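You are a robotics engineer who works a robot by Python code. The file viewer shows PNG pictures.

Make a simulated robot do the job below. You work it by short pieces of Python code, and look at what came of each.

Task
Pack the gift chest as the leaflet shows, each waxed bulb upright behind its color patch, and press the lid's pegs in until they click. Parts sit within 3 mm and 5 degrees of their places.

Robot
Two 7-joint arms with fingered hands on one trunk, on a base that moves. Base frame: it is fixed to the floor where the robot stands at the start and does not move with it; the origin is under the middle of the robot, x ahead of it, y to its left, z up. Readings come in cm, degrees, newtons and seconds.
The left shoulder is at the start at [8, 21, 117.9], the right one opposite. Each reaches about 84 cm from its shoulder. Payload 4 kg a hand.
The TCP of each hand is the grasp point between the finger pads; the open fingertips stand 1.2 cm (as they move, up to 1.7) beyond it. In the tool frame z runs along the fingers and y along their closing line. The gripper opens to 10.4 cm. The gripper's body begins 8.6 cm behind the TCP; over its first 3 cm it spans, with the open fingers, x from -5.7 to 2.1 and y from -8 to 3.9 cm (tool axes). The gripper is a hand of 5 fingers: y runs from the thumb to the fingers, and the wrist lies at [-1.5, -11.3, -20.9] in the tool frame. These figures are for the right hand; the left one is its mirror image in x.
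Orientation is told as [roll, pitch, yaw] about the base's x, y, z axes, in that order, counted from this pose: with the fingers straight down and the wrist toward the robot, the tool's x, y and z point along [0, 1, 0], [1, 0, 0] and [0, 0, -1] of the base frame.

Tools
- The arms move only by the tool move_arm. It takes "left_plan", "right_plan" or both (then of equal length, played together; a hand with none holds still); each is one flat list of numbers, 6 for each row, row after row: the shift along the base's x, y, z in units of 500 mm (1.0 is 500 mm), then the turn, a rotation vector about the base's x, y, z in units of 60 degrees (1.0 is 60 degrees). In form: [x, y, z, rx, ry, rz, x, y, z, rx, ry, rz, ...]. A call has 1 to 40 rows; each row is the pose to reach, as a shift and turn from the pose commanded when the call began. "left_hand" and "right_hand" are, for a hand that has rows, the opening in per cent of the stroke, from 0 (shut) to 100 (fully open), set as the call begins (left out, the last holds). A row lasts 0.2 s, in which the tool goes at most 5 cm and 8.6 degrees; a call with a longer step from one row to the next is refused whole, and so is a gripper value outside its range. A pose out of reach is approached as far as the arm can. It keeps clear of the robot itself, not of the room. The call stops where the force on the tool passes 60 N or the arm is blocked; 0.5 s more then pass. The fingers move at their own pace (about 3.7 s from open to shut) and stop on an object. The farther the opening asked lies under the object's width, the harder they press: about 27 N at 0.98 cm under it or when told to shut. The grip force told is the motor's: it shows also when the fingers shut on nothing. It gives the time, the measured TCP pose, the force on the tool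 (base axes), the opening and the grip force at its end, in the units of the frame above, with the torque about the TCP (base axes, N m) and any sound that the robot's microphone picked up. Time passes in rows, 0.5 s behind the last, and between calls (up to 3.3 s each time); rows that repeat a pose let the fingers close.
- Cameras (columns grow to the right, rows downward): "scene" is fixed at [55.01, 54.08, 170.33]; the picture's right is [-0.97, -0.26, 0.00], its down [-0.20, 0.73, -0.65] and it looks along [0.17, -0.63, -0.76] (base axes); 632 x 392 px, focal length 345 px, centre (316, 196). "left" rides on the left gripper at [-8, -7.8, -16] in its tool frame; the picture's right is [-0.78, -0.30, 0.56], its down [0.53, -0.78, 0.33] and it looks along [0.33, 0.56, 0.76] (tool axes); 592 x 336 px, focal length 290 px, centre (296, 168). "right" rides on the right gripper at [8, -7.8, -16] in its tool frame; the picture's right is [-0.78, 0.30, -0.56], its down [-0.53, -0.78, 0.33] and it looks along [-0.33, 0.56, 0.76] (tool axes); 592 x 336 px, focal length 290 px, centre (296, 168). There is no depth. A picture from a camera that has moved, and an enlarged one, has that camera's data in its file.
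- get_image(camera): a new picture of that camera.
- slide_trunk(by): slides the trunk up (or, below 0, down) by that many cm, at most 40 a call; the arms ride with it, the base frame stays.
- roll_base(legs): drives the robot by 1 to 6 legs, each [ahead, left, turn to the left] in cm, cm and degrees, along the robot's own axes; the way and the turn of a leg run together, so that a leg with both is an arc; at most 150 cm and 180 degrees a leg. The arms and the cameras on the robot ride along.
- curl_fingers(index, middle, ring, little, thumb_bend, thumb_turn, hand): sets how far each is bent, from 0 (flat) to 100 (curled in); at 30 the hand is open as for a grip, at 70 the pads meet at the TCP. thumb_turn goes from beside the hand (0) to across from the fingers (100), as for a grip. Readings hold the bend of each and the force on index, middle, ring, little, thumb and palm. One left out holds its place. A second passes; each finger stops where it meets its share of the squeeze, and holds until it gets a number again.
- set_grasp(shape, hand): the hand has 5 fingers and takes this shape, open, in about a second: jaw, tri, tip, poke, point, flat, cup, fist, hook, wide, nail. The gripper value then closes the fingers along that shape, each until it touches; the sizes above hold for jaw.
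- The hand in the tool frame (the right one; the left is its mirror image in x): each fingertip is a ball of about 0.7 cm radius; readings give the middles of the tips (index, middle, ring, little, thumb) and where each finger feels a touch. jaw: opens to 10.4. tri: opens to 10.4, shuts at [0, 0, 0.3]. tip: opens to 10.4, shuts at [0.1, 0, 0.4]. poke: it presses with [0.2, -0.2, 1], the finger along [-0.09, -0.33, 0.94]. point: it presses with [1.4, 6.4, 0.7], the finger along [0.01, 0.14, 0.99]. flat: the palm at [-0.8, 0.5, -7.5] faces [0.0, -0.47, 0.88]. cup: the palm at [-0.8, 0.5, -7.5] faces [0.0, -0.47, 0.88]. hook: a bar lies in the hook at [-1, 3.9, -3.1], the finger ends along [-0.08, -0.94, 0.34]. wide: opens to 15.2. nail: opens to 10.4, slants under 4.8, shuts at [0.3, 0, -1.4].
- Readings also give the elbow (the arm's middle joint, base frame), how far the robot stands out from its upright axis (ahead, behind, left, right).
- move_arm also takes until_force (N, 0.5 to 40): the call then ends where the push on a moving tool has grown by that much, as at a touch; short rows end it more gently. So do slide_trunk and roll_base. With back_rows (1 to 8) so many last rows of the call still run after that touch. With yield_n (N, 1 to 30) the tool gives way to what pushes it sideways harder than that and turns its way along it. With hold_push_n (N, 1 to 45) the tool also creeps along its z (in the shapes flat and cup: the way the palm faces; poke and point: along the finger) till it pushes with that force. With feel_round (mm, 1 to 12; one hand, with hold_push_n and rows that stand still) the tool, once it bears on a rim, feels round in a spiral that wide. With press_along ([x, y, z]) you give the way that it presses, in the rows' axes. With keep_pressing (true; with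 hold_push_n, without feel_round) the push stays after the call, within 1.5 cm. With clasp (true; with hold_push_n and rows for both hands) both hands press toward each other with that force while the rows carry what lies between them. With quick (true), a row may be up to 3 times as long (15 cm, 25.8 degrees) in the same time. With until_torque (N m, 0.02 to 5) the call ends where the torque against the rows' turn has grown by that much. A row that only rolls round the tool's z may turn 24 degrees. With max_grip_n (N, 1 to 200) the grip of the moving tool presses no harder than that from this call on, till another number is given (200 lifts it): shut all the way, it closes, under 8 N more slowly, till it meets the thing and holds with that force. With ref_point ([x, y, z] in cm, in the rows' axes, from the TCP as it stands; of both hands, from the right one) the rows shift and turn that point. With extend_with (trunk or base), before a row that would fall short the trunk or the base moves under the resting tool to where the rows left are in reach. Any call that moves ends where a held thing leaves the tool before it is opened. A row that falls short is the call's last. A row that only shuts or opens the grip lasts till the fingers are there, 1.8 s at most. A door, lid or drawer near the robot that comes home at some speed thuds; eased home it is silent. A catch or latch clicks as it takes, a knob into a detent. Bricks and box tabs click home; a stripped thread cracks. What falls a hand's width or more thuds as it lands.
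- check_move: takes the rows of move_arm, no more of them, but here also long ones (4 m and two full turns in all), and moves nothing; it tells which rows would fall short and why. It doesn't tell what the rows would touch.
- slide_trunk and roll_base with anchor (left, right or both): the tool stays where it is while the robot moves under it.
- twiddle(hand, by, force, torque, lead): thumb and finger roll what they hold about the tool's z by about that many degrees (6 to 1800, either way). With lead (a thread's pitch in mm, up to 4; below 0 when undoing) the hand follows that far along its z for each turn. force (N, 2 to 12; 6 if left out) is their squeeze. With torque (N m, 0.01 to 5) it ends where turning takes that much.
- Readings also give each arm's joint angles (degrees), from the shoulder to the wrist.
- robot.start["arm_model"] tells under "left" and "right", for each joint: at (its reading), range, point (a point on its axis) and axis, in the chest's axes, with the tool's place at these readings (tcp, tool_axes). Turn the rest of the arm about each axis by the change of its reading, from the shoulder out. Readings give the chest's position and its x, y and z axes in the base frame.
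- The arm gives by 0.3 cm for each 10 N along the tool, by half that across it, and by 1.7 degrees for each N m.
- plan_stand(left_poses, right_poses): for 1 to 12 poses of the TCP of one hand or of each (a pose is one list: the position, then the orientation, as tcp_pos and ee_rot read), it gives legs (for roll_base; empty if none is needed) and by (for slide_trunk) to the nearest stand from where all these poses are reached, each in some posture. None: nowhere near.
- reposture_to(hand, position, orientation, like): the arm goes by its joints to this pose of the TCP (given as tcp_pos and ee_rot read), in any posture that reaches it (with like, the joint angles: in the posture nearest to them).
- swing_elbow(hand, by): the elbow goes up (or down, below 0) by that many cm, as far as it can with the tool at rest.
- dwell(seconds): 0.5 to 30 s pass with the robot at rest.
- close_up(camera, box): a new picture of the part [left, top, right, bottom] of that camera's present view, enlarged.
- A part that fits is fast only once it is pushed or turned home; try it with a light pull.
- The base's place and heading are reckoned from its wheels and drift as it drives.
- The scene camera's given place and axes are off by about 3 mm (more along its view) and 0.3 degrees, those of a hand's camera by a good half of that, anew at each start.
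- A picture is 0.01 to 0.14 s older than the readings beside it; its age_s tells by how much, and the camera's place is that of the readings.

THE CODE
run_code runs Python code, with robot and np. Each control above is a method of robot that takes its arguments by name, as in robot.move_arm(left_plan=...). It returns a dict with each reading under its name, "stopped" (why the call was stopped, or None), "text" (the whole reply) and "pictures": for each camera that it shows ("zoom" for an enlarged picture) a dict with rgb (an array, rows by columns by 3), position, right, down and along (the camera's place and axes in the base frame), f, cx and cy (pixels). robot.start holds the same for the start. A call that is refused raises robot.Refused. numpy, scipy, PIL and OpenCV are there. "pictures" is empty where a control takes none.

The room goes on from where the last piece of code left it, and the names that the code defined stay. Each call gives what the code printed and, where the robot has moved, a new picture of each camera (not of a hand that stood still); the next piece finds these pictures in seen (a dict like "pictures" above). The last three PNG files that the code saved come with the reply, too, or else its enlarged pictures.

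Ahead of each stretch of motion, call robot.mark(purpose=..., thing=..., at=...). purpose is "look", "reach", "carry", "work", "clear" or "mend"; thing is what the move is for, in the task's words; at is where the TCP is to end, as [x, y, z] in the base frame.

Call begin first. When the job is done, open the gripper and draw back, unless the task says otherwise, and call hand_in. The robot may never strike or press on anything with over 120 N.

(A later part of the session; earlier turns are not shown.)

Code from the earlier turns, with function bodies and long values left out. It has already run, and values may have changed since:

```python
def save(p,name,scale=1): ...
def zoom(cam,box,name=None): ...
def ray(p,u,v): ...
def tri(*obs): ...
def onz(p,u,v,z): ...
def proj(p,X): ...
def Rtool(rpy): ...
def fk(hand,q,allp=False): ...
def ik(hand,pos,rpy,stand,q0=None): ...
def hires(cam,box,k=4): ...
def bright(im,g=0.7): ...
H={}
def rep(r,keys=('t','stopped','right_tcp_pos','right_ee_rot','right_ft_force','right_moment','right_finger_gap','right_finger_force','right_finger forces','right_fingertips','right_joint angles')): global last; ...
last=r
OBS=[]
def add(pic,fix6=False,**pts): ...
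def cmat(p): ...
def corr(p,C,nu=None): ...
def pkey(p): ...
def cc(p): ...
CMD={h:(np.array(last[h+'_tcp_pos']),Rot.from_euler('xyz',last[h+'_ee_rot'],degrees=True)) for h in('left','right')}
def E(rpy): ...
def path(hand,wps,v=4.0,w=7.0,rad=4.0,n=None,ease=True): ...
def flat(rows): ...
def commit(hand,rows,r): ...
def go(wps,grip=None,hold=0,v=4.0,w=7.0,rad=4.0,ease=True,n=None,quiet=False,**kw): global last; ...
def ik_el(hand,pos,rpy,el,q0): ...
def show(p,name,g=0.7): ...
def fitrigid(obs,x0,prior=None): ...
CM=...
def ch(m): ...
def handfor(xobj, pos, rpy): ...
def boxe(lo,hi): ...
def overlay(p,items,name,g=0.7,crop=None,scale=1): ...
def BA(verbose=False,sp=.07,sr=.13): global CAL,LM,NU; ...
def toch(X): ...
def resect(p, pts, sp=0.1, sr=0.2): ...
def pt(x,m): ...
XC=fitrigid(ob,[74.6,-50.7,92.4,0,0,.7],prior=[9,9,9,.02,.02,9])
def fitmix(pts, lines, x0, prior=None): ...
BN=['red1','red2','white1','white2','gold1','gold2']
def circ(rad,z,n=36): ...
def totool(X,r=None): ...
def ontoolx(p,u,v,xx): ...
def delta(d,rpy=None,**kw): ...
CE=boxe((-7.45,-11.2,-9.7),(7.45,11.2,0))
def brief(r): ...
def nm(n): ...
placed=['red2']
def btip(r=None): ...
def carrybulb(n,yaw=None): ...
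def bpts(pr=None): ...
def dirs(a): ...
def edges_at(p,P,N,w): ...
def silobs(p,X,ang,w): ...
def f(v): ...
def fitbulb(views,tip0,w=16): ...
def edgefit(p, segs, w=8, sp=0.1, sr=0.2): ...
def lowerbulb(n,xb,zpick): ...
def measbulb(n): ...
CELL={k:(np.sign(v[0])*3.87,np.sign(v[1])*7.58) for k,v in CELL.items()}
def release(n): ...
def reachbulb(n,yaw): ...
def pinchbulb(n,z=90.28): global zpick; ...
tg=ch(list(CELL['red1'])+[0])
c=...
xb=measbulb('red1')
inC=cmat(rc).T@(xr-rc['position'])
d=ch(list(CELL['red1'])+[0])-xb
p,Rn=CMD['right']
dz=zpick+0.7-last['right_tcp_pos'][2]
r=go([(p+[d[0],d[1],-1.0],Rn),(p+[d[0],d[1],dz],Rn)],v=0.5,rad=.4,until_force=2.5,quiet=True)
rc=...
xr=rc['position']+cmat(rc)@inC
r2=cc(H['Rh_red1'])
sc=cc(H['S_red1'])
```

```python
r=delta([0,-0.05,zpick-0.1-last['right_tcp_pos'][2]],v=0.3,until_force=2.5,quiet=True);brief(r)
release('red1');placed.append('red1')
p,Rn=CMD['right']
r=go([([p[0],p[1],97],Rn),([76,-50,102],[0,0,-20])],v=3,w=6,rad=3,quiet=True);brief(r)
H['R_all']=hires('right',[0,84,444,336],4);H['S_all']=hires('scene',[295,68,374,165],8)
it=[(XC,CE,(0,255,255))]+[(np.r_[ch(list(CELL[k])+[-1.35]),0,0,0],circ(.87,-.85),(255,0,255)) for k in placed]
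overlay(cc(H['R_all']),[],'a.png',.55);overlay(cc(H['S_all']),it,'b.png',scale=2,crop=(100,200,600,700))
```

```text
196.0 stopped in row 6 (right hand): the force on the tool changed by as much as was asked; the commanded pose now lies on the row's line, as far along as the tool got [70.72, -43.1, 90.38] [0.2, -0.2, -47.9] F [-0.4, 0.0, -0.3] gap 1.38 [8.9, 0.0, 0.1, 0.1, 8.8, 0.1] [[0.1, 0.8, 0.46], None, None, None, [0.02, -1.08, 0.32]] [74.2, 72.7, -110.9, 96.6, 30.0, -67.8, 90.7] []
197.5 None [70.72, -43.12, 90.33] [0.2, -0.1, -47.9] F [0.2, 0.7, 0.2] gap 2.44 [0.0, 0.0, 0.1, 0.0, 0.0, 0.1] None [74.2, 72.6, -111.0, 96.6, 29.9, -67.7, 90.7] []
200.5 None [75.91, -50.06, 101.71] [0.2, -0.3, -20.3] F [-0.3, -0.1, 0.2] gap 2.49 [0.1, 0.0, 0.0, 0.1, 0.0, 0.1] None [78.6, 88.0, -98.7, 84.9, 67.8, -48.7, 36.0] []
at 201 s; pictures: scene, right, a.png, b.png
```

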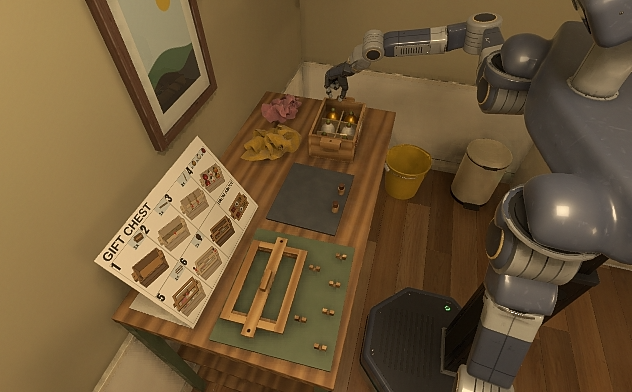

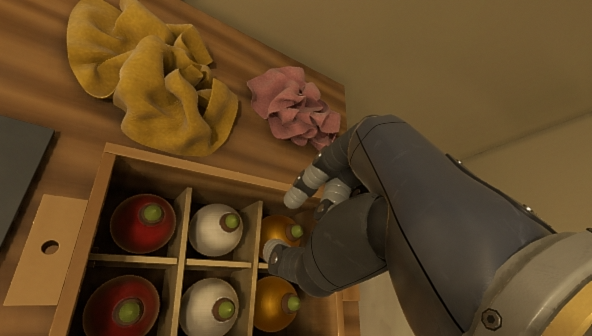

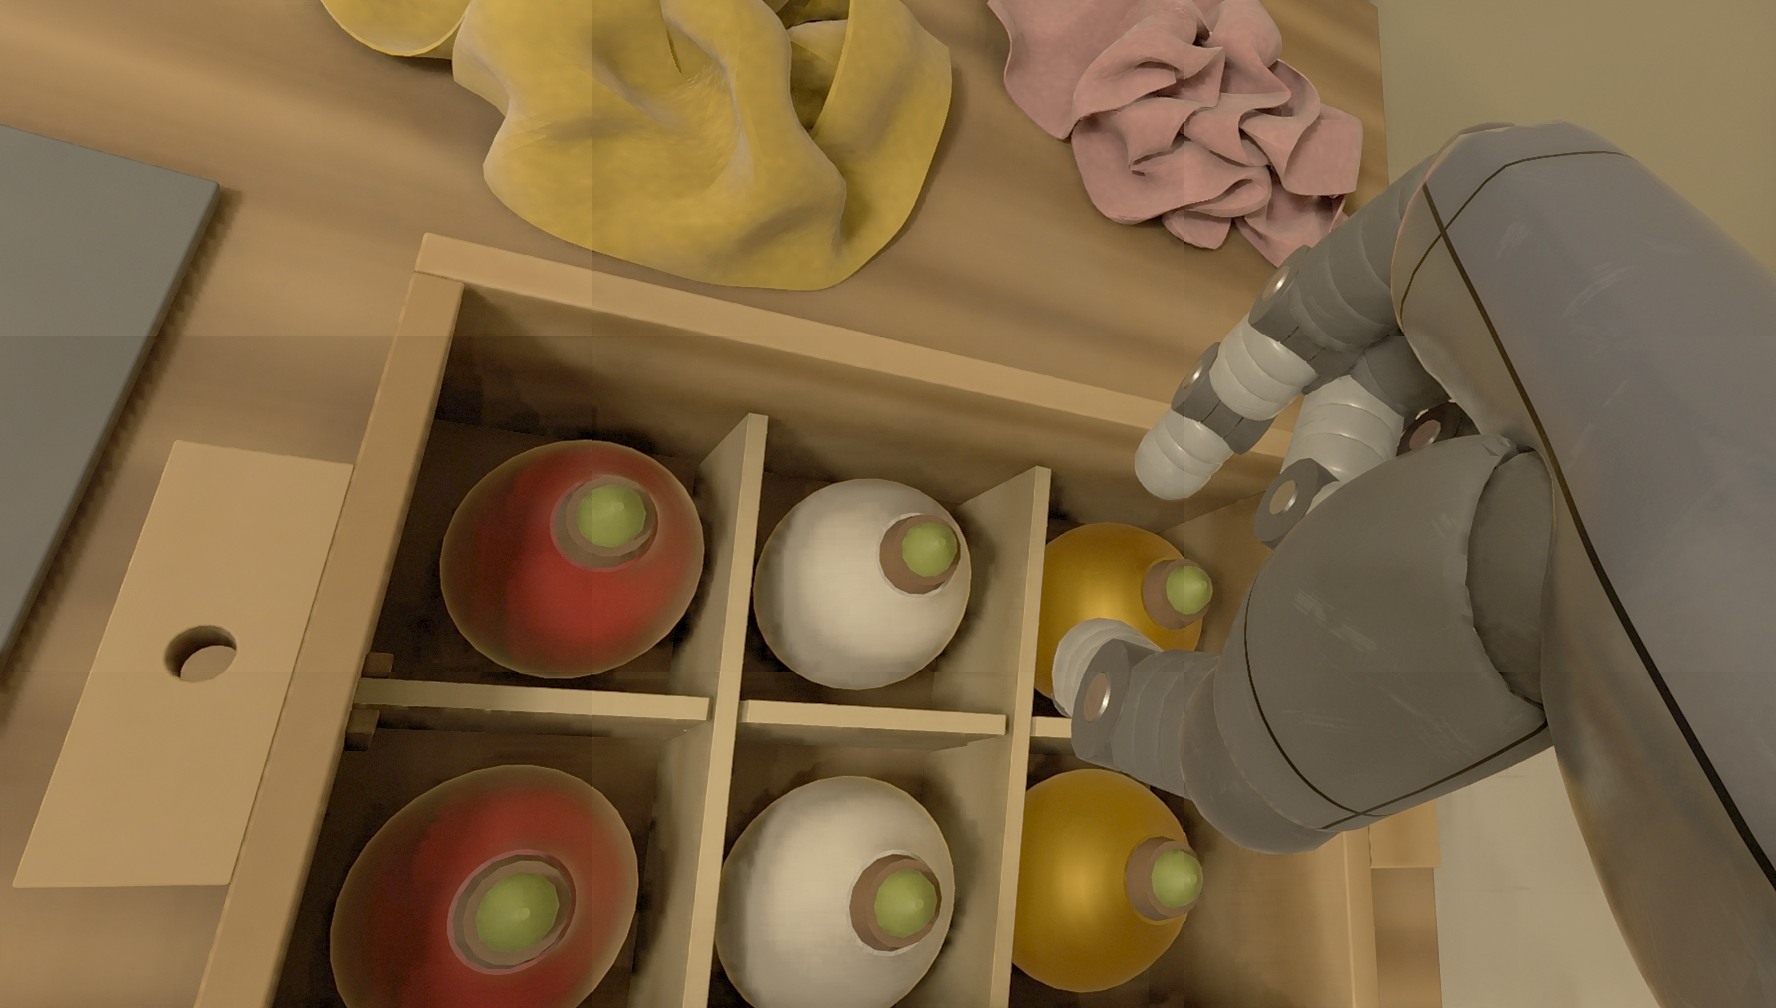

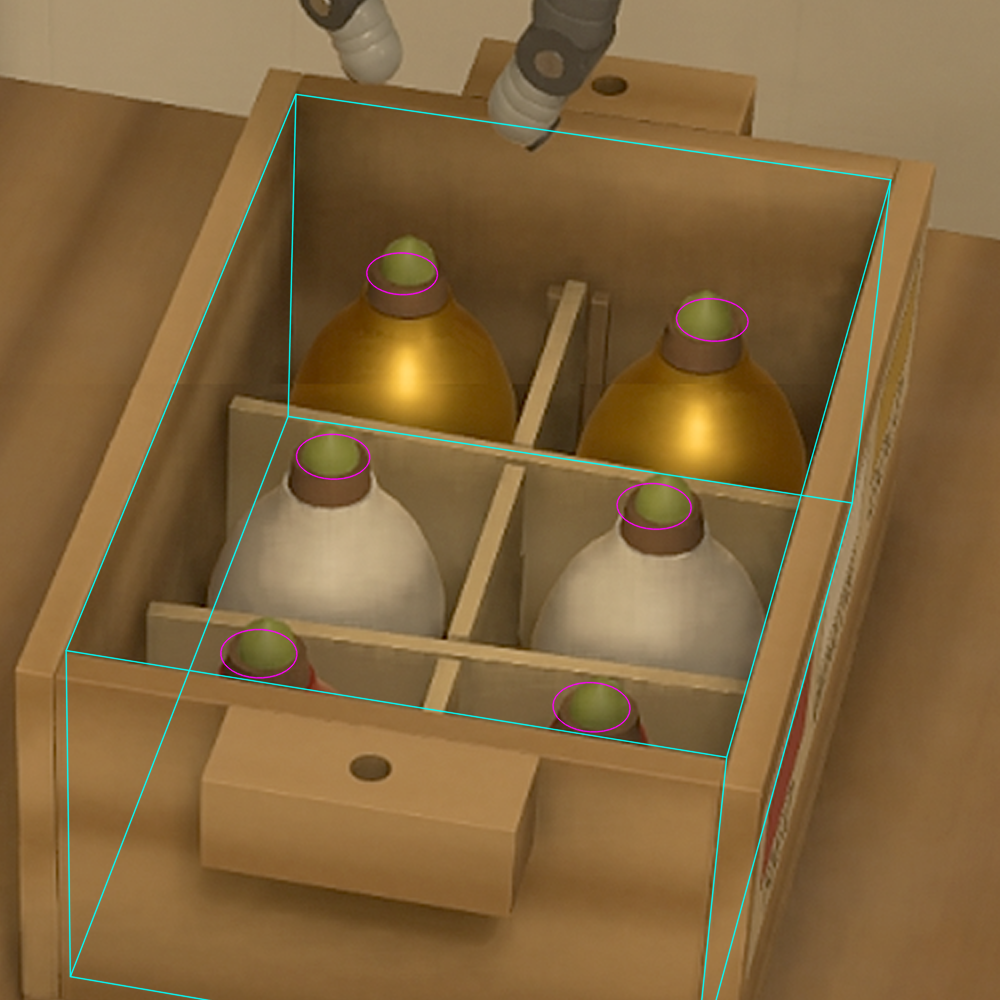

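```python
rc=resect(H['R_all'],[(ch(CM['hole']),(200.5,653.5)),(ch(CM['lug1']),(176,440)),(ch(CM['lug2']),(13,887)),(ch(CM['in_nf']),(464,283)),(ch(CM['c_nf']),(425,233)),(ch((-3.48,-14.65,0)),(1439,867))])
sc=cc(H['S_all']);rl=cc(H['Rl_red1']);r2=cc(H['Rh_red1'])
arcs=dict(red2=np.arange(0,360,6),white2=np.r_[np.arange(60,160,6),np.arange(200,350,6)],gold2=np.arange(70,135,4),red1=np.arange(-30,200,6),white1=np.r_[np.arange(-50,150,6)],gold1=np.r_[np.arange(40,130,5),np.arange(235,325,5)])
apS=dict(red2=(268,620),white2=(331,428),gold2=(409,238),red1=(597,678),white1=(664,476),gold1=(708,293))
apR=dict(red2=(615,508),white2=(937,545),gold2=(1200,586),red1=(523,912),white1=(915,902),gold1=(1189,879))
for k in BN:
    X,e=tri((rc,*apR[k]),(sc,100+apS[k][0]/2,200+apS[k][1]/2));print(k,np.array(CELL[k]),'tip',toch(X),e,'on z',toch(onz(rc,*apR[k],91.05)),end=' ')
    fitbulb([(rc,arcs[k])],np.r_[ch(list(CELL[k])+[0])[:2],91.05],w=12)
for n,uv in dict(near_far=(758,414),near_near=(695,1000),far_far=(1043,467),far_near=(1000,1000),long_a=(365,691),long_b=(709,708),long_c=(743,711),long_d=(1006,725)).items():print(n,toch(onz(rc,*uv,88.3)))
```

```text
resect [-0.   -0.14 -0.04 -0.02 -0.08  0.12] [[0.9, 0.2], [0.7, 0.1], [-0.0, 1.1], [-0.2, -0.2], [-0.4, -1.3], [-1.1, -0.0]]
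red1 [-3.87  7.58] tip [-4.    7.69 -1.24] [0.04, 0.04] on z [-4.04  7.67 -1.36] bulb [-4.06  7.64 -1.36] median res 0.55
red2 [3.87 7.58] tip [ 3.67  7.48 -1.26] [0.02, 0.02] on z [ 3.68  7.47 -1.36] bulb [ 3.67  7.41 -1.21] median res 0.26
white1 [-3.87  0.  ] tip [-4.05  0.05 -1.25] [0.0, 0.0] on z [-4.05 -0.   -1.36] bulb [-4.08 -0.12 -1.36] median res 0.19
white2 [3.87 0.  ] tip [ 3.85  0.24 -1.2 ] [0.04, 0.04] on z [ 3.85  0.18 -1.36] bulb [ 3.91  0.07 -1.36] median res 0.47
gold1 [-3.87 -7.58] tip [-3.73 -7.1  -1.11] [0.04, 0.04] on z [-3.7  -7.25 -1.36] bulb [-3.71 -7.39 -1.35] median res 0.73
gold2 [ 3.87 -7.58] tip [ 3.68 -7.47 -1.05] [0.03, 0.03] on z [ 3.72 -7.68 -1.36] bulb [ 3.78 -7.81 -1.36] median res 0.13
near_far [ 7.3   4.23 -4.11]
near_near [-5.92  3.68 -4.11]
far_far [ 7.29 -4.01 -4.11]
far_near [-6.36 -3.52 -4.11]
long_a [-0.02 11.02 -4.11]
long_b [ 0.03  4.32 -4.11]
long_c [ 0.01  3.55 -4.11]
long_d [ 0.02 -3.27 -4.11]
at 201 s; pictures: none, as the robot has not moved
```

```python
PIN=np.array([0.05,0.0,0])
def hoverat(n,xy,yaw):
    b=ch(list(xy)+[0]);w=np.array([b[0],b[1],92.6])-Rtool([0,0,yaw])@PIN;p,Rn=CMD['right']
    robot.mark(purpose='mend',thing=nm(n),at=[w[0],w[1],90.3])
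    W=[(w+[0,0,4],[0,0,yaw]),(w,[0,0,yaw])]
    if p[2]<95:W=[([p[0],p[1],96.6],Rn)]+W
    r=go(W,v=2.5,w=6,rad=2,grip=26,quiet=True);brief(r)
    w[2]=90.35;r=delta(w-np.array(r['right_tcp_pos']),v=0.5,until_force=3,quiet=True);brief(r);print('want',w)
    return np.linalg.norm(w-np.array(r['right_tcp_pos']))
e=hoverat('gold1',(-3.71,-7.28),-45.5);print(e)
if e<0.3:
    r=go([],grip=0,max_grip_n=10,quiet=True);brief(r)
H['Rm1']=hires('right',[148,84,444,336],4);overlay(cc(H['Rm1']),[],'a.png',.55)
```

```text
203.1 None [70.95, -58.26, 92.33] [0.2, -0.2, -45.4] F [-0.6, 0.1, -0.3] gap 2.73 [0.0, 0.0, 0.0, 0.0, 0.0, 0.1] None [82.9, 77.7, -106.0, 78.6, 46.7, -48.7, 61.6] []
204.6 None [70.93, -58.03, 90.48] [0.2, -0.2, -45.4] F [-1.0, -0.1, 0.3] gap 2.73 [0.0, 0.0, 0.1, 0.0, 0.0, 0.0] None [82.7, 75.3, -106.8, 77.3, 44.2, -47.5, 62.4] []
want [ 70.96503606 -58.09612077  90.35      ]
0.14999827305536034
206.1 None [70.92, -58.05, 90.48] [0.2, -0.2, -45.4] F [-0.4, -0.4, 0.5] gap 1.19 [9.9, 0.0, 0.1, 0.0, 10.3, 0.0] [[0.1, 0.72, 0.51], None, None, None, [0.1, -1.07, 0.41]] [82.7, 75.3, -106.8, 77.3, 44.2, -47.5, 62.4] []
at 206 s; pictures: scene, right, a.png
```

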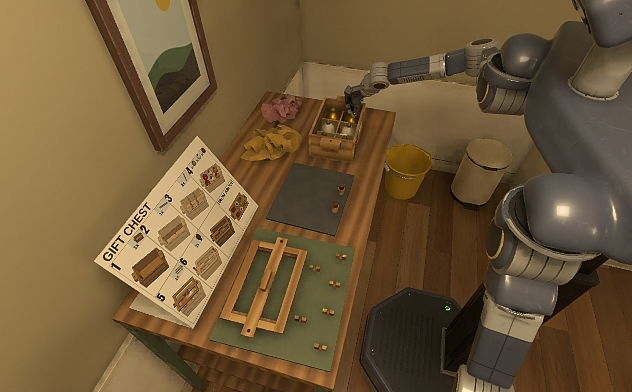

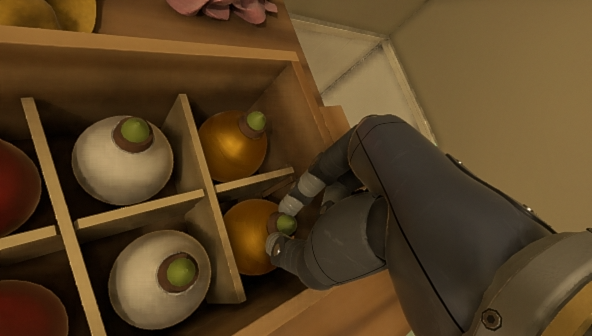

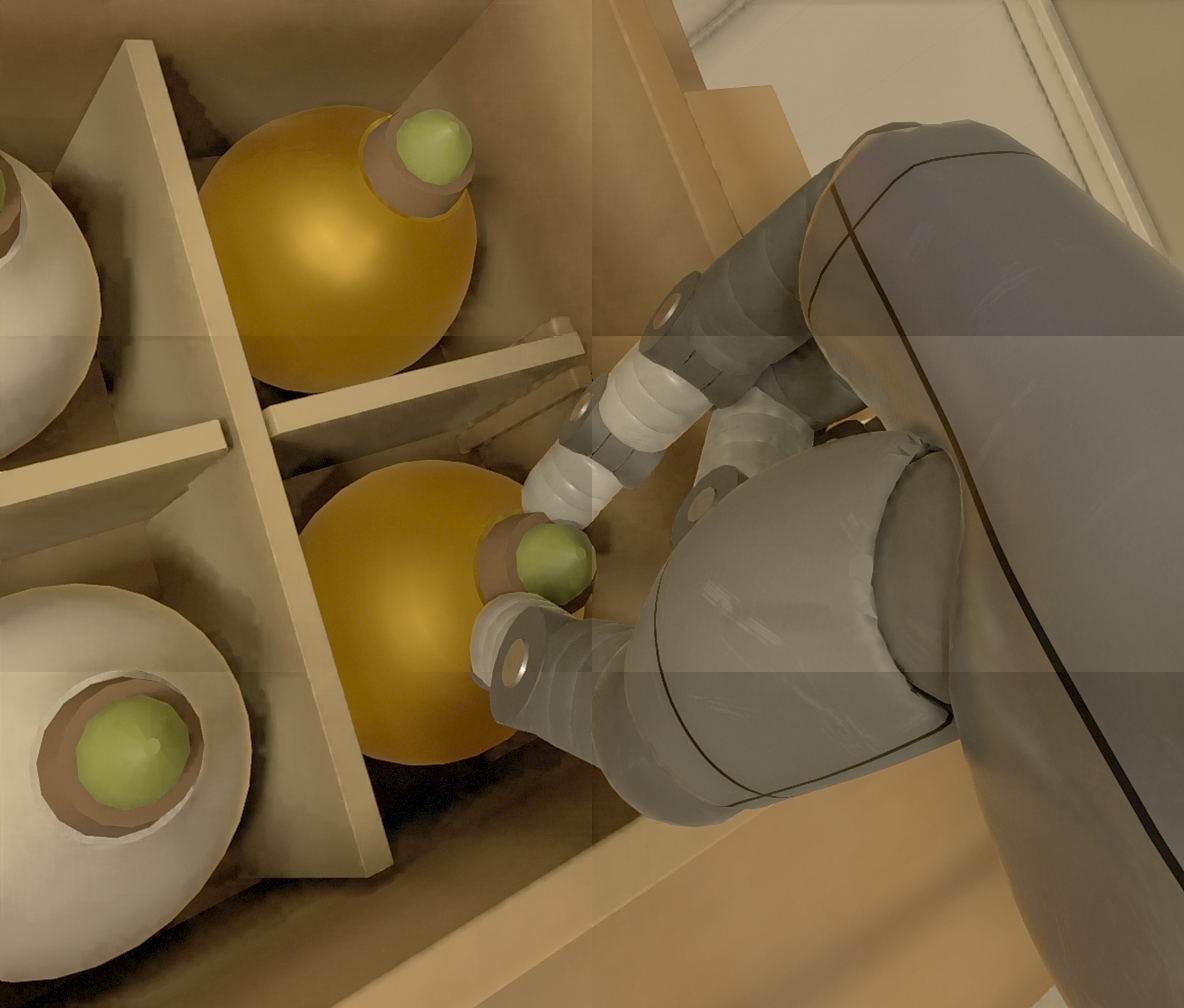

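```python
rc=cc(H['Rm1']);print(toch(onz(rc,151,746,91.15)),toch(onz(rc,451,131,91.15)))
x0=fitbulb([(rc,np.r_[np.arange(65,140,5),np.arange(240,295,5)])],np.r_[ch([-3.7,-7.3,0])[:2],91.15],w=12)
def nudge(d):
    p,Rn=CMD['right'];a=np.array(last['right_tcp_pos']);d=np.r_[d,0]
    r=go([(p+[0,0,.35],Rn),(p+d+[0,0,.35],Rn),(p+d+[0,0,0.03],Rn)],v=0.2,rad=.1,ease=False,quiet=True);brief(r);print('moved',np.round(np.array(r['right_tcp_pos'])-a,2))
nudge([-0.15,-0.29])
H['Rm2']=hires('right',[148,84,444,336],4);overlay(cc(H['Rm2']),[],'a.png',.55)
x1=fitbulb([(cc(H['Rm2']),np.r_[np.arange(65,140,5),np.arange(240,295,5)])],np.r_[ch([-3.85,-7.55,0])[:2],91.15+max(0,last['right_tcp_pos'][2]-90.48)],w=12)
```

```text
[-3.99 -0.05 -1.26] [ 3.69 -7.59 -1.26]
bulb [-3.82 -7.07 -1.27] median res 0.39
207.4 None [70.88, -58.39, 90.5] [0.2, -0.2, -45.4] F [0.5, 0.0, -0.5] gap 1.06 [9.5, 0.0, 0.0, 0.0, 9.6, 0.0] [[0.14, 0.7, 0.47], None, None, None, [0.05, -1.02, 0.41]] [82.9, 75.3, -106.6, 76.8, 44.7, -47.1, 61.5] []
moved [-0.04 -0.34  0.02]
bulb [-4.1  -7.49 -1.24] median res 0.2
at 207 s; pictures: scene, right, a.png
```

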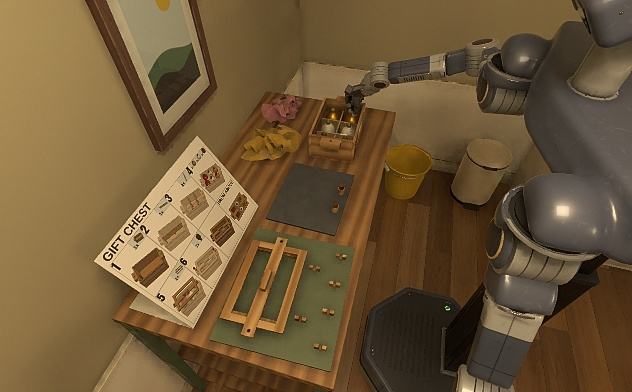

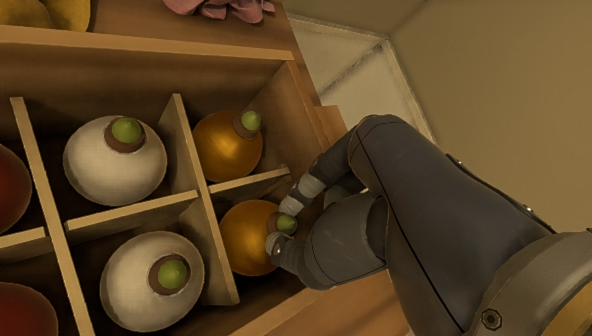

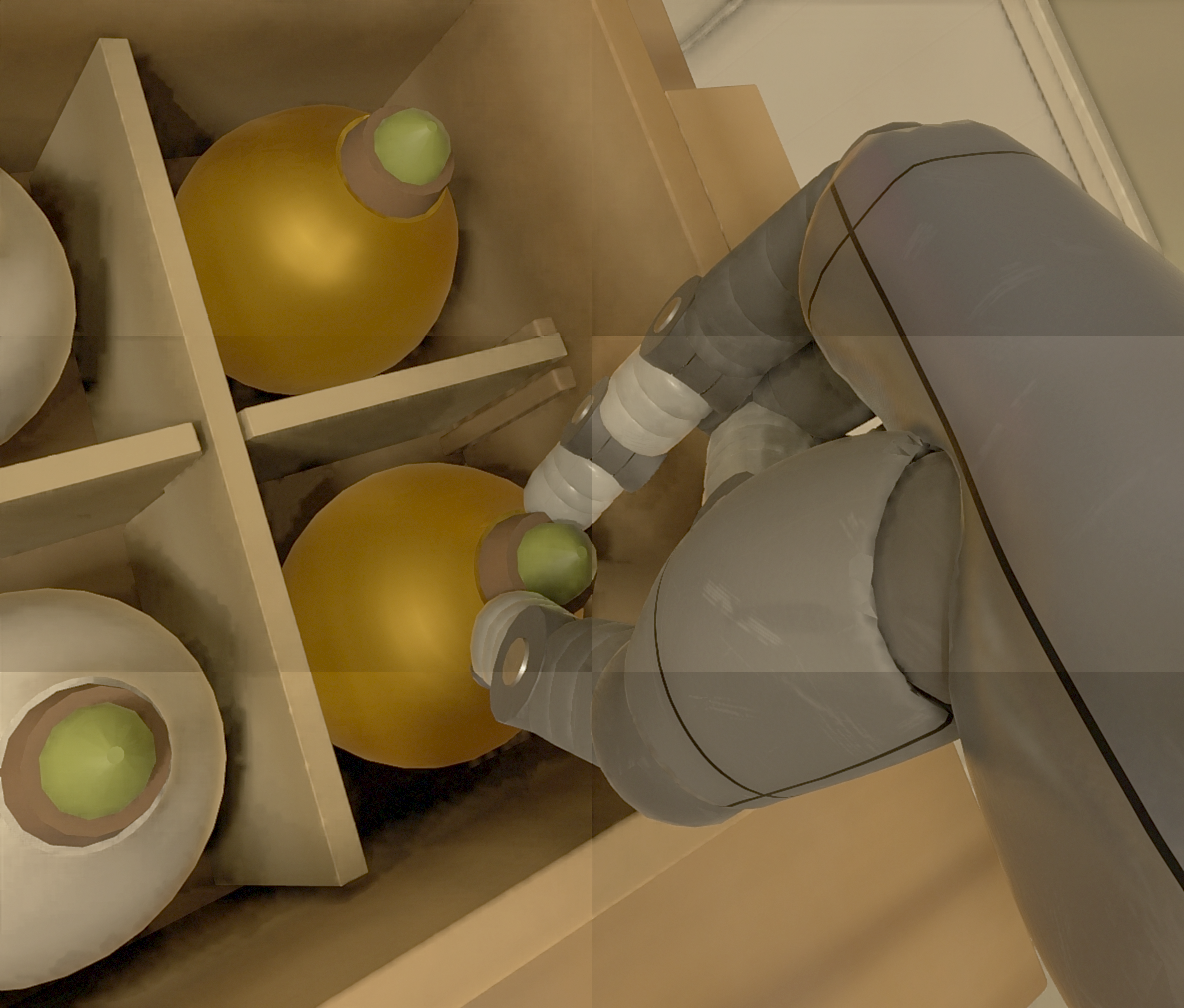

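```python
H['Rm2f']=hires('right',[0,0,444,336],4);H['Sm2']=hires('scene',[295,68,374,165],8)
segs=[(ch((7.45,-10.5,0)),ch((7.45,5,0))),(ch((8.35,-11.5,0)),ch((8.35,5,0))),(ch((-7.45,-7,0)),ch((-7.45,-3,0))),(ch((-8.35,-7,0)),ch((-8.35,-4,0))),(ch((8.2,-12.08,0)),ch((4.2,-12.08,0))),(ch((3.3,-14.65,0)),ch((1.5,-14.65,0))),(ch((3.48,-14.5,0)),ch((3.48,-13,0)))]
rc=edgefit(H['Rm2f'],segs,w=14)
for k,arc,xy in[('gold1',np.r_[np.arange(65,140,5),np.arange(240,295,5)],(-3.9,-7.55)),('gold2',np.r_[np.arange(90,140,5),np.arange(250,360,5)],(3.75,-7.65)),('white1',np.arange(0,360,6),(-4.05,0)),('white2',np.arange(110,390,6),(3.9,0.1))]:
    print(k,end=' ');fitbulb([(rc,arc)],np.r_[ch(list(xy)+[0])[:2],91.15],w=12)
it=[(XC,CE,(0,255,255))]+[(np.r_[ch(list(CELL[k])+[-1.27]),0,0,0],circ(.87,-.85),(255,0,255)) for k in placed]
overlay(rc,it,'a.png',.55);overlay(cc(H['Sm2']),it,'b.png',scale=2,crop=(100,200,600,700))
```

```text
pose fix [-0.04  0.12  0.04 -0.01 -0.43  0.15] 96 median res 0.56
gold1 bulb [-3.95 -7.39 -1.26] median res 0.12
gold2 bulb [ 3.76 -7.66 -1.26] median res 0.46
white1 bulb [-4.06 -0.   -1.26] median res 0.47
white2 bulb [ 3.92  0.15 -1.26] median res 0.41
at 207 s; pictures: a.png, b.png
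```

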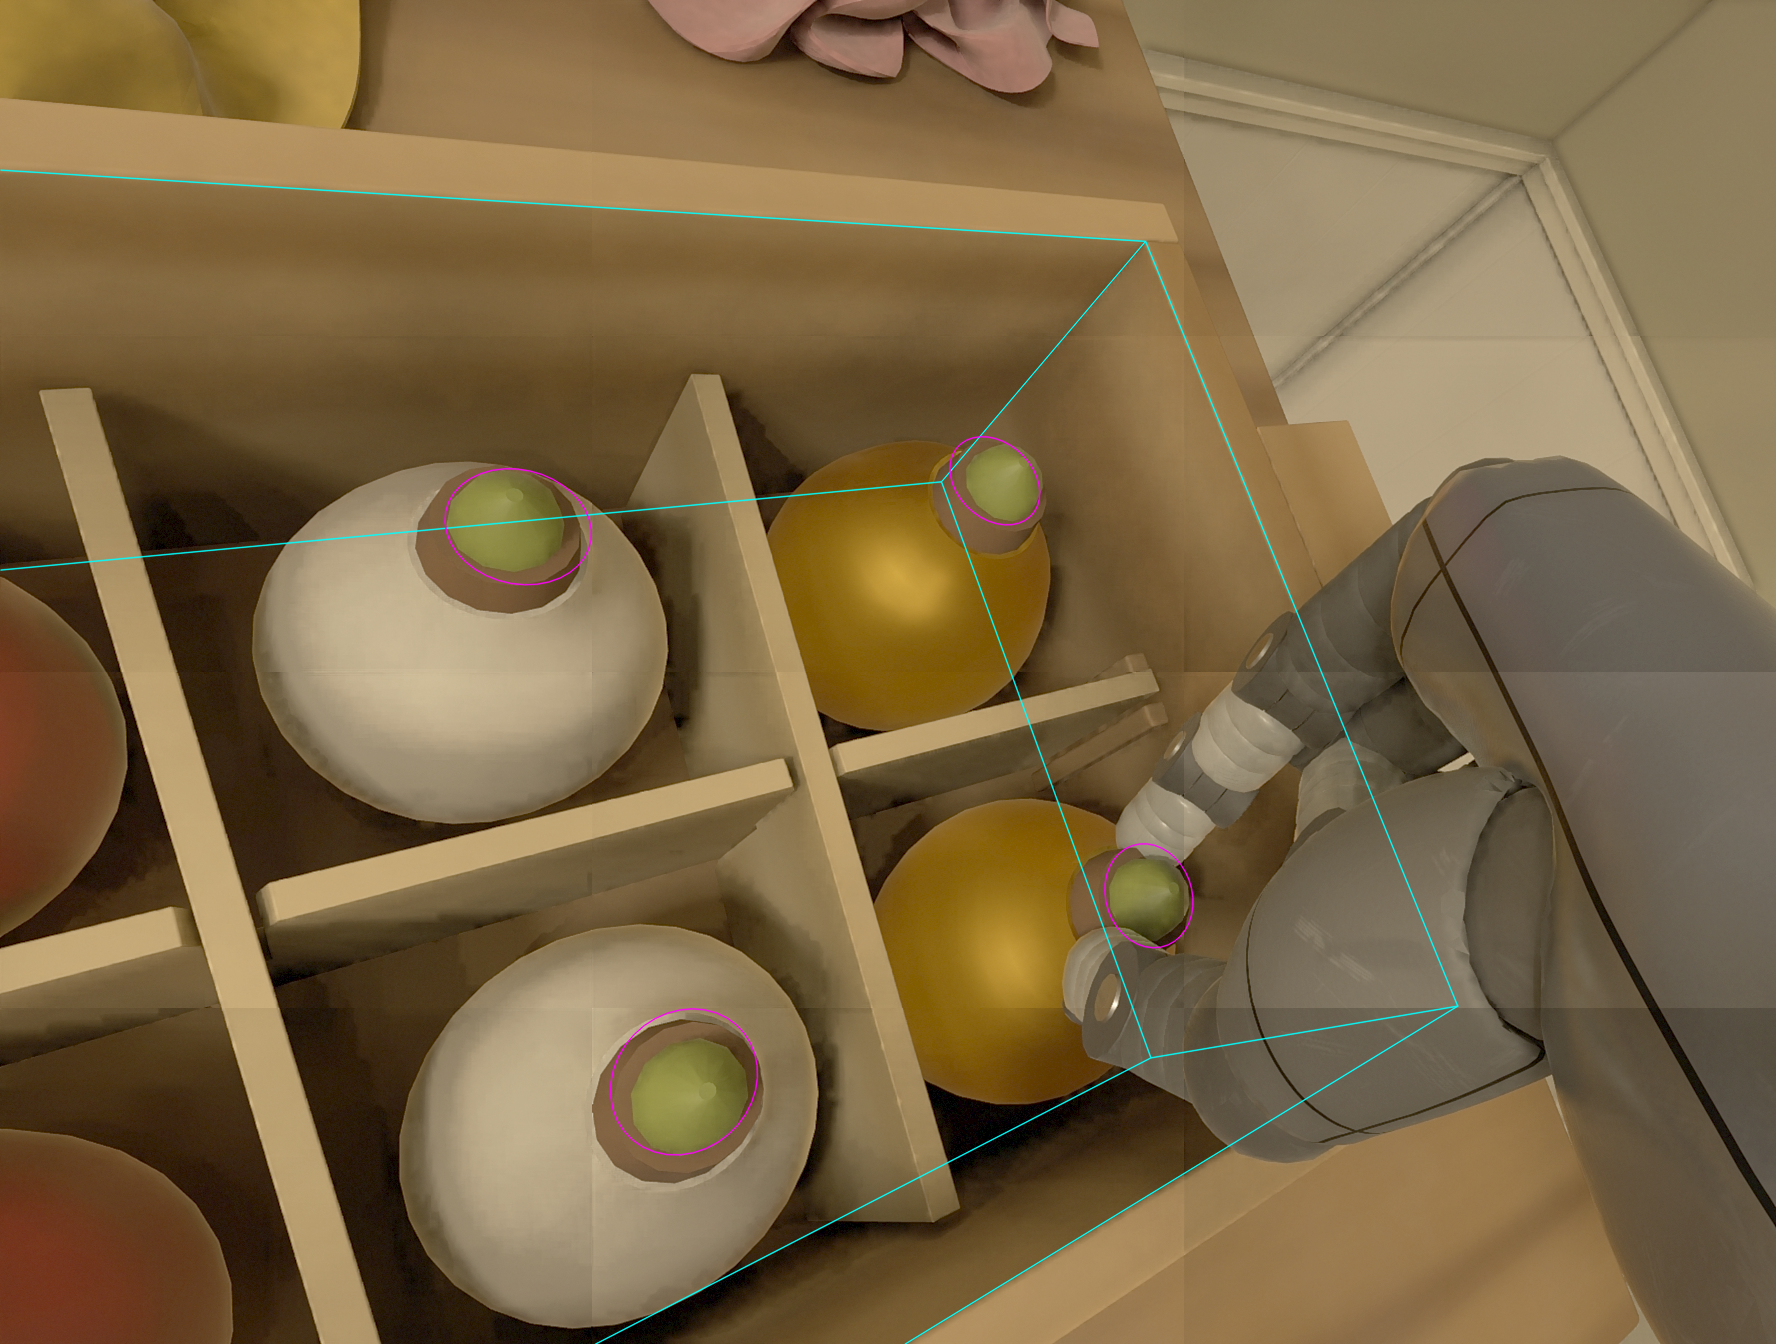

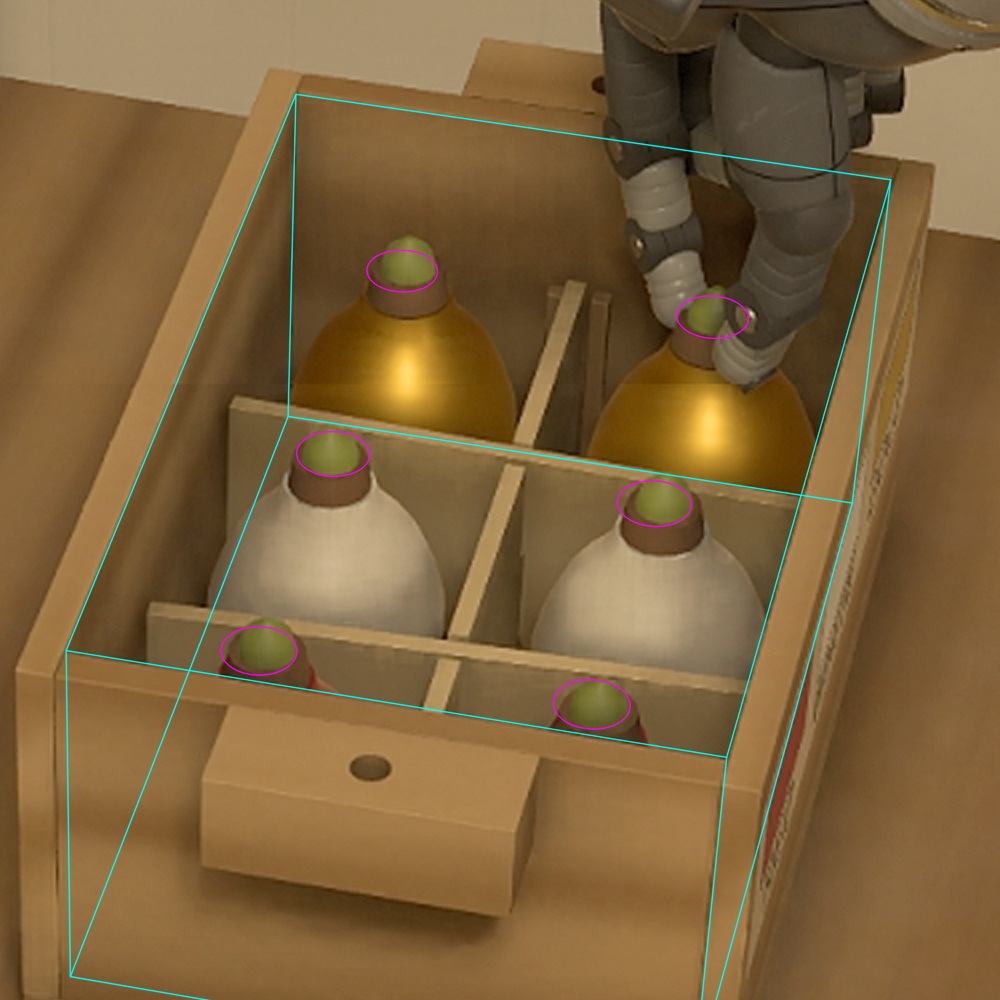

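```python
nudge([0.08,-0.16])
H['Rm3f']=hires('right',[0,0,444,336],4);NU[pkey(H['Rm3f'])]=NU[pkey(H['Rm2f'])].copy()
rc=edgefit(H['Rm3f'],segs,w=10)
xg=fitbulb([(rc,np.r_[np.arange(65,150,5),np.arange(230,295,5)])],np.r_[ch([-3.87,-7.55,0])[:2],91.15],w=12)
if np.linalg.norm(toch(xg)[:2]-CELL['gold1'])<0.15:
    release('gold1')
    H['Rm4f']=hires('right',[0,0,444,336],4);NU[pkey(H['Rm4f'])]=NU[pkey(H['Rm3f'])].copy();rc=edgefit(H['Rm4f'],segs,w=10)
    xg=fitbulb([(rc,np.r_[np.arange(65,150,5),np.arange(230,285,5)])],np.r_[ch([-3.87,-7.55,0])[:2],91.15],w=12)
overlay(rc,it,'a.png',.55,crop=(600,600,1500,1300))
```

```text
208.6 None [70.94, -58.44, 90.46] [0.2, -0.2, -45.4] F [-0.4, -0.2, -0.5] gap 1.06 [9.6, 0.0, 0.0, 0.0, 9.7, 0.0] [[0.06, 0.74, 0.55], None, None, None, [0.02, -1.0, 0.4]] [82.6, 75.9, -107.3, 76.4, 45.2, -46.5, 61.9] []
moved [ 0.06 -0.05 -0.04]
pose fix [-0.1   0.05 -0.01 -0.02 -0.26  0.09] 96 median res 0.53
bulb [-3.86 -7.5  -1.26] median res 0.36
210.1 None [70.92, -58.43, 90.47] [0.2, -0.2, -45.4] F [0.4, -0.5, 0.0] gap 2.51 [0.0, 0.0, 0.1, 0.1, 0.1, 0.1] None [82.6, 75.9, -107.3, 76.4, 45.2, -46.5, 61.9] []
pose fix [-0.14  0.05 -0.01 -0.01 -0.33  0.13] 96 median res 0.52
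bulb [-3.88 -7.48 -1.26] median res 0.16
at 210 s; pictures: scene, right, a.png
```

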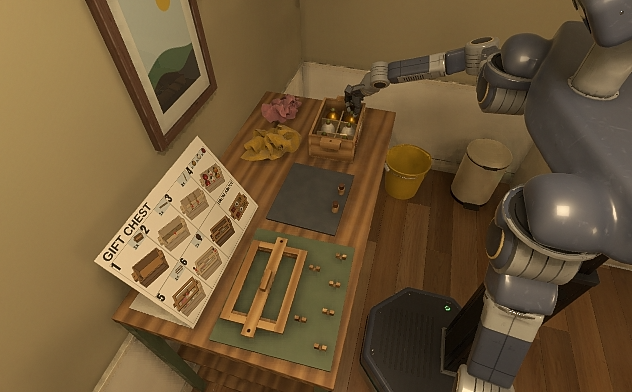

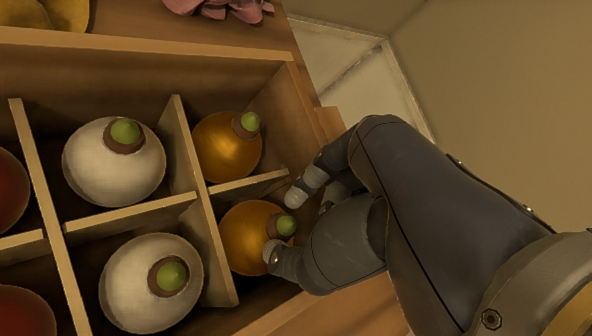

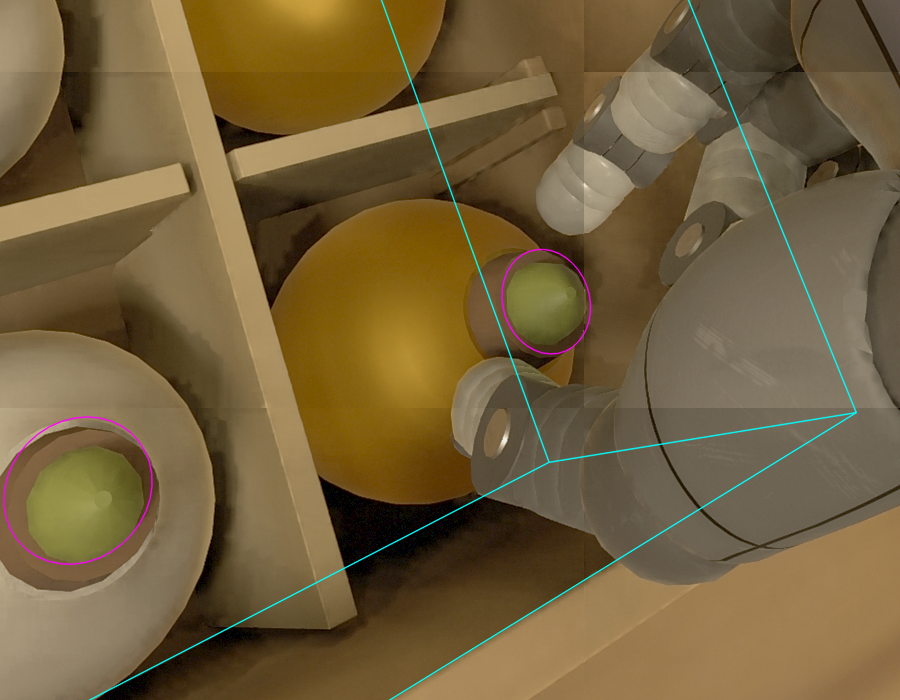

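```python
def hoverat(n,xy,yaw):
    b=ch(list(xy)+[0]);w=np.array([b[0],b[1],92.6])-Rtool([0,0,yaw])@PIN;p,Rn=CMD['right']
    robot.mark(purpose='mend',thing=nm(n),at=[w[0],w[1],90.3])
    W=[([p[0],p[1],95.6],Rn),(w+[0,0,3],[0,0,yaw]),(w,[0,0,yaw])]
    r=go(W,v=2.5,w=6,rad=2,quiet=True);brief(r)
    w[2]=90.28;r=delta(w-np.array(r['right_tcp_pos']),v=0.5,until_force=3,quiet=True);brief(r);print('want',w)
    return np.linalg.norm(w-np.array(r['right_tcp_pos']))
e=hoverat('red2',(3.67,7.44),-48);print(e)
if e<0.3:
    r=go([],grip=0,max_grip_n=10,quiet=True);brief(r)
H['Rm5']=hires('right',[0,0,444,336],4)
segs2=[(ch((7.45,10.5,0)),ch((7.45,4,0))),(ch((8.35,11.5,0)),ch((8.35,3,0))),(ch((7,11.2,0)),ch((0,11.2,0))),(ch((7,12.08,0)),ch((4,12.08,0))),(ch((3.3,14.65,0)),ch((1,14.65,0))),(ch((3.48,14.5,0)),ch((3.48,12.5,0))),(ch((8.2,-12.08,0)),ch((5,-12.08,0)))]
rc=edgefit(H['Rm5'],segs2,w=14)
xg=fitbulb([(rc,np.r_[np.arange(60,110,3),np.arange(293,305,3)])],np.r_[ch([3.67,7.44,0])[:2],91.15],w=12)
overlay(rc,it,'a.png',.5,crop=(592,400,1776,1344))
```

```text
212.9 None [78.04, -43.37, 92.45] [-0.1, -0.3, -48.1] F [0.1, 0.9, 0.4] gap 2.51 [0.0, 0.0, 0.1, 0.0, 0.0, 0.0] None [61.6, 75.3, -103.8, 82.4, 38.0, -67.3, 85.4] []
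214.7 None [78.28, -43.29, 90.31] [-0.1, -0.3, -48.1] F [0.0, 0.3, 0.6] gap 2.51 [0.0, 0.0, 0.0, 0.0, 0.0, 0.0] None [60.7, 73.4, -105.5, 80.0, 36.1, -65.1, 86.6] []
want [ 78.14354931 -43.27595277  90.28      ]
0.1404140893355902
216.0 None [78.27, -43.28, 90.3] [-0.1, -0.3, -48.1] F [-0.2, 0.4, 0.0] gap 1.53 [8.7, 0.0, 0.0, 0.0, 9.2, 0.0] [[0.06, 0.93, 0.32], None, None, None, [-0.03, -1.03, 0.34]] [60.7, 73.3, -105.5, 80.1, 36.1, -65.1, 86.6] []
pose fix [-0.13  0.03 -0.13 -0.18 -0.13  0.17] 98 median res 0.43
bulb [ 3.7   7.38 -1.26] median res 0.43
at 216 s; pictures: scene, right, a.png
```

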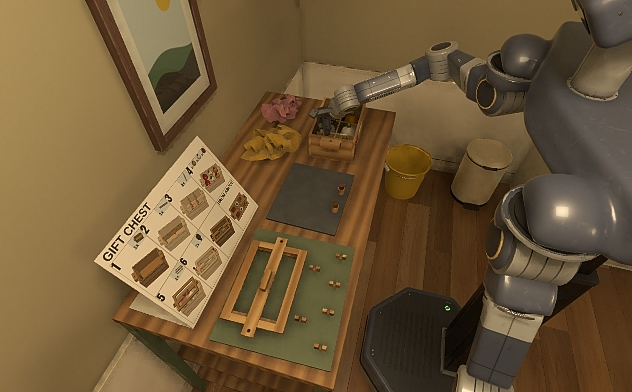

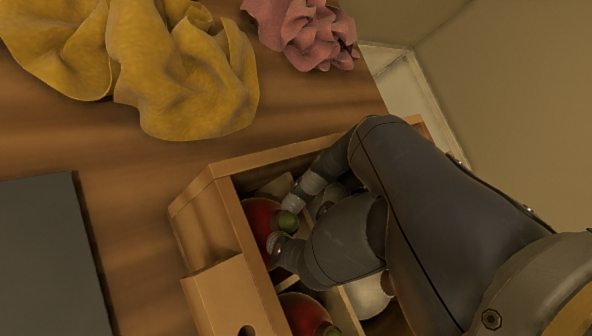

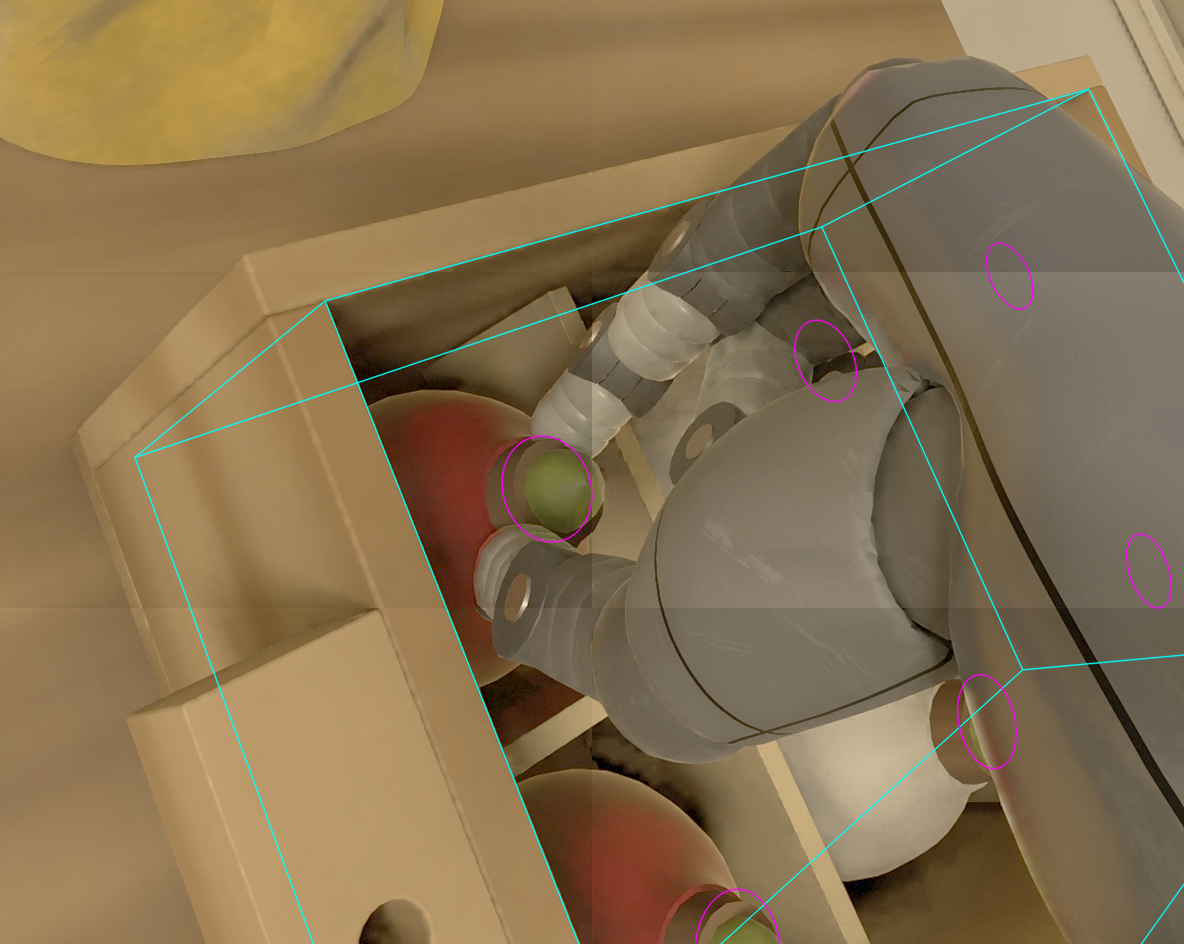

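```python
nudge([0.17,0.17])
H['Rm6']=hires('right',[0,0,444,336],4);NU[pkey(H['Rm6'])]=NU[pkey(H['Rm5'])].copy()
rc=edgefit(H['Rm6'],segs2,w=12)
xg=fitbulb([(rc,np.r_[np.arange(60,105,3),np.arange(296,305,3)])],np.r_[ch([3.85,7.55,0])[:2],91.15],w=12)
if np.linalg.norm(toch(xg)[:2]-CELL['red2'])<0.16: release('red2')
overlay(rc,it,'a.png',.5,crop=(592,400,1776,1344))
for n in('lh1','lh2','lc1','lc2','lc3','lc4','le1','le2','le3','le4'):print(n,np.round(LM[n],2))
LMD=dict(lh1=(0,-13.38,0),lh2=(0,13.38,0),lc1=(8.35,-12.08,0),lc2=(-8.35,-12.08,0),lc3=(-8.35,12.08,0),lc4=(8.35,12.08,0),le1=(1.6,-14.68,0),le2=(-1.6,-14.68,0),le3=(1.6,14.68,0),le4=(-1.6,14.68,0))
XL=fitrigid([(cc(H[o[0]]),LMD[o[1]],o[2:]) for o in OBS if o[1] in LMD],[79.3,15.4,84.7,0,0,1.2])
LE=boxe((-8.35,-12.08,-.7),(8.35,12.08,0))+boxe((-.75,-3,0),(.75,3,2))
overlay(cc(H['R_g1']),[(XL,LE,(0,255,255))],'b.png',crop=(500,0,1500,700));overlay(cc(H['S_mat0']),[(XL,LE,(0,255,255))],'c.png',crop=(0,250,600,880),scale=1.6)
```

```text
217.4 None [78.53, -43.2, 90.36] [-0.1, -0.3, -48.1] F [-0.4, 0.3, -0.9] gap 1.44 [8.7, 0.0, 0.0, 0.0, 8.9, 0.0] [[-0.08, 0.86, 0.46], None, None, None, [0.02, -0.92, 0.41]] [60.3, 73.2, -105.2, 79.8, 36.1, -65.3, 86.6] []
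moved [0.26 0.08 0.06]
pose fix [-0.17 -0.05 -0.05 -0.06 -0.22  0.23] 97 median res 0.39
bulb [ 3.89  7.5  -1.26] median res 0.05
218.7 None [78.54, -43.18, 90.41] [0.0, -0.3, -48.1] F [-0.3, -0.5, 0.2] gap 2.49 [0.0, 0.0, 0.0, 0.0, 0.0, 0.0] None [60.3, 73.2, -105.2, 79.8, 36.1, -65.3, 86.6] []
lh1 [79.77  1.93 84.66]
lh2 [79.14 28.81 84.65]
lc1 [88.11  3.42 84.49]
lc2 [71.4   2.99 84.5 ]
lc3 [70.79 27.3  84.72]
lc4 [87.51 27.62 84.54]
le1 [81.38  0.64 84.54]
le2 [78.24  0.53 84.51]
le3 [80.68 30.1  84.63]
le4 [77.45 30.02 84.74]
fit [79.42 15.39 84.67  0.02  0.46  1.33] res [[-1.3, 1.6], [-2.7, 1.0], [-3.7, 1.7], [-1.2, 2.5], [-3.8, 2.1], [0.3, 2.1], [-0.6, 0.8], [1.5, 1.4], [-0.3, 0.4], [0.4, -0.1], [1.6, -1.3], [-0.5, -1.0], [-0.9, 0.1], [-0.1, -1.4], [-0.5, -0.2], [0.9, 0.8], [-0.7, -0.4], [1.0, 0.6], [1.9, 0.7], [-1.4, -1.7], [1.6, 1.8], [0.5, -0.9], [-1.1, 1.2], [1.5, 0.3]]
at 219 s; pictures: scene, right, a.png, b.png, c.png
```

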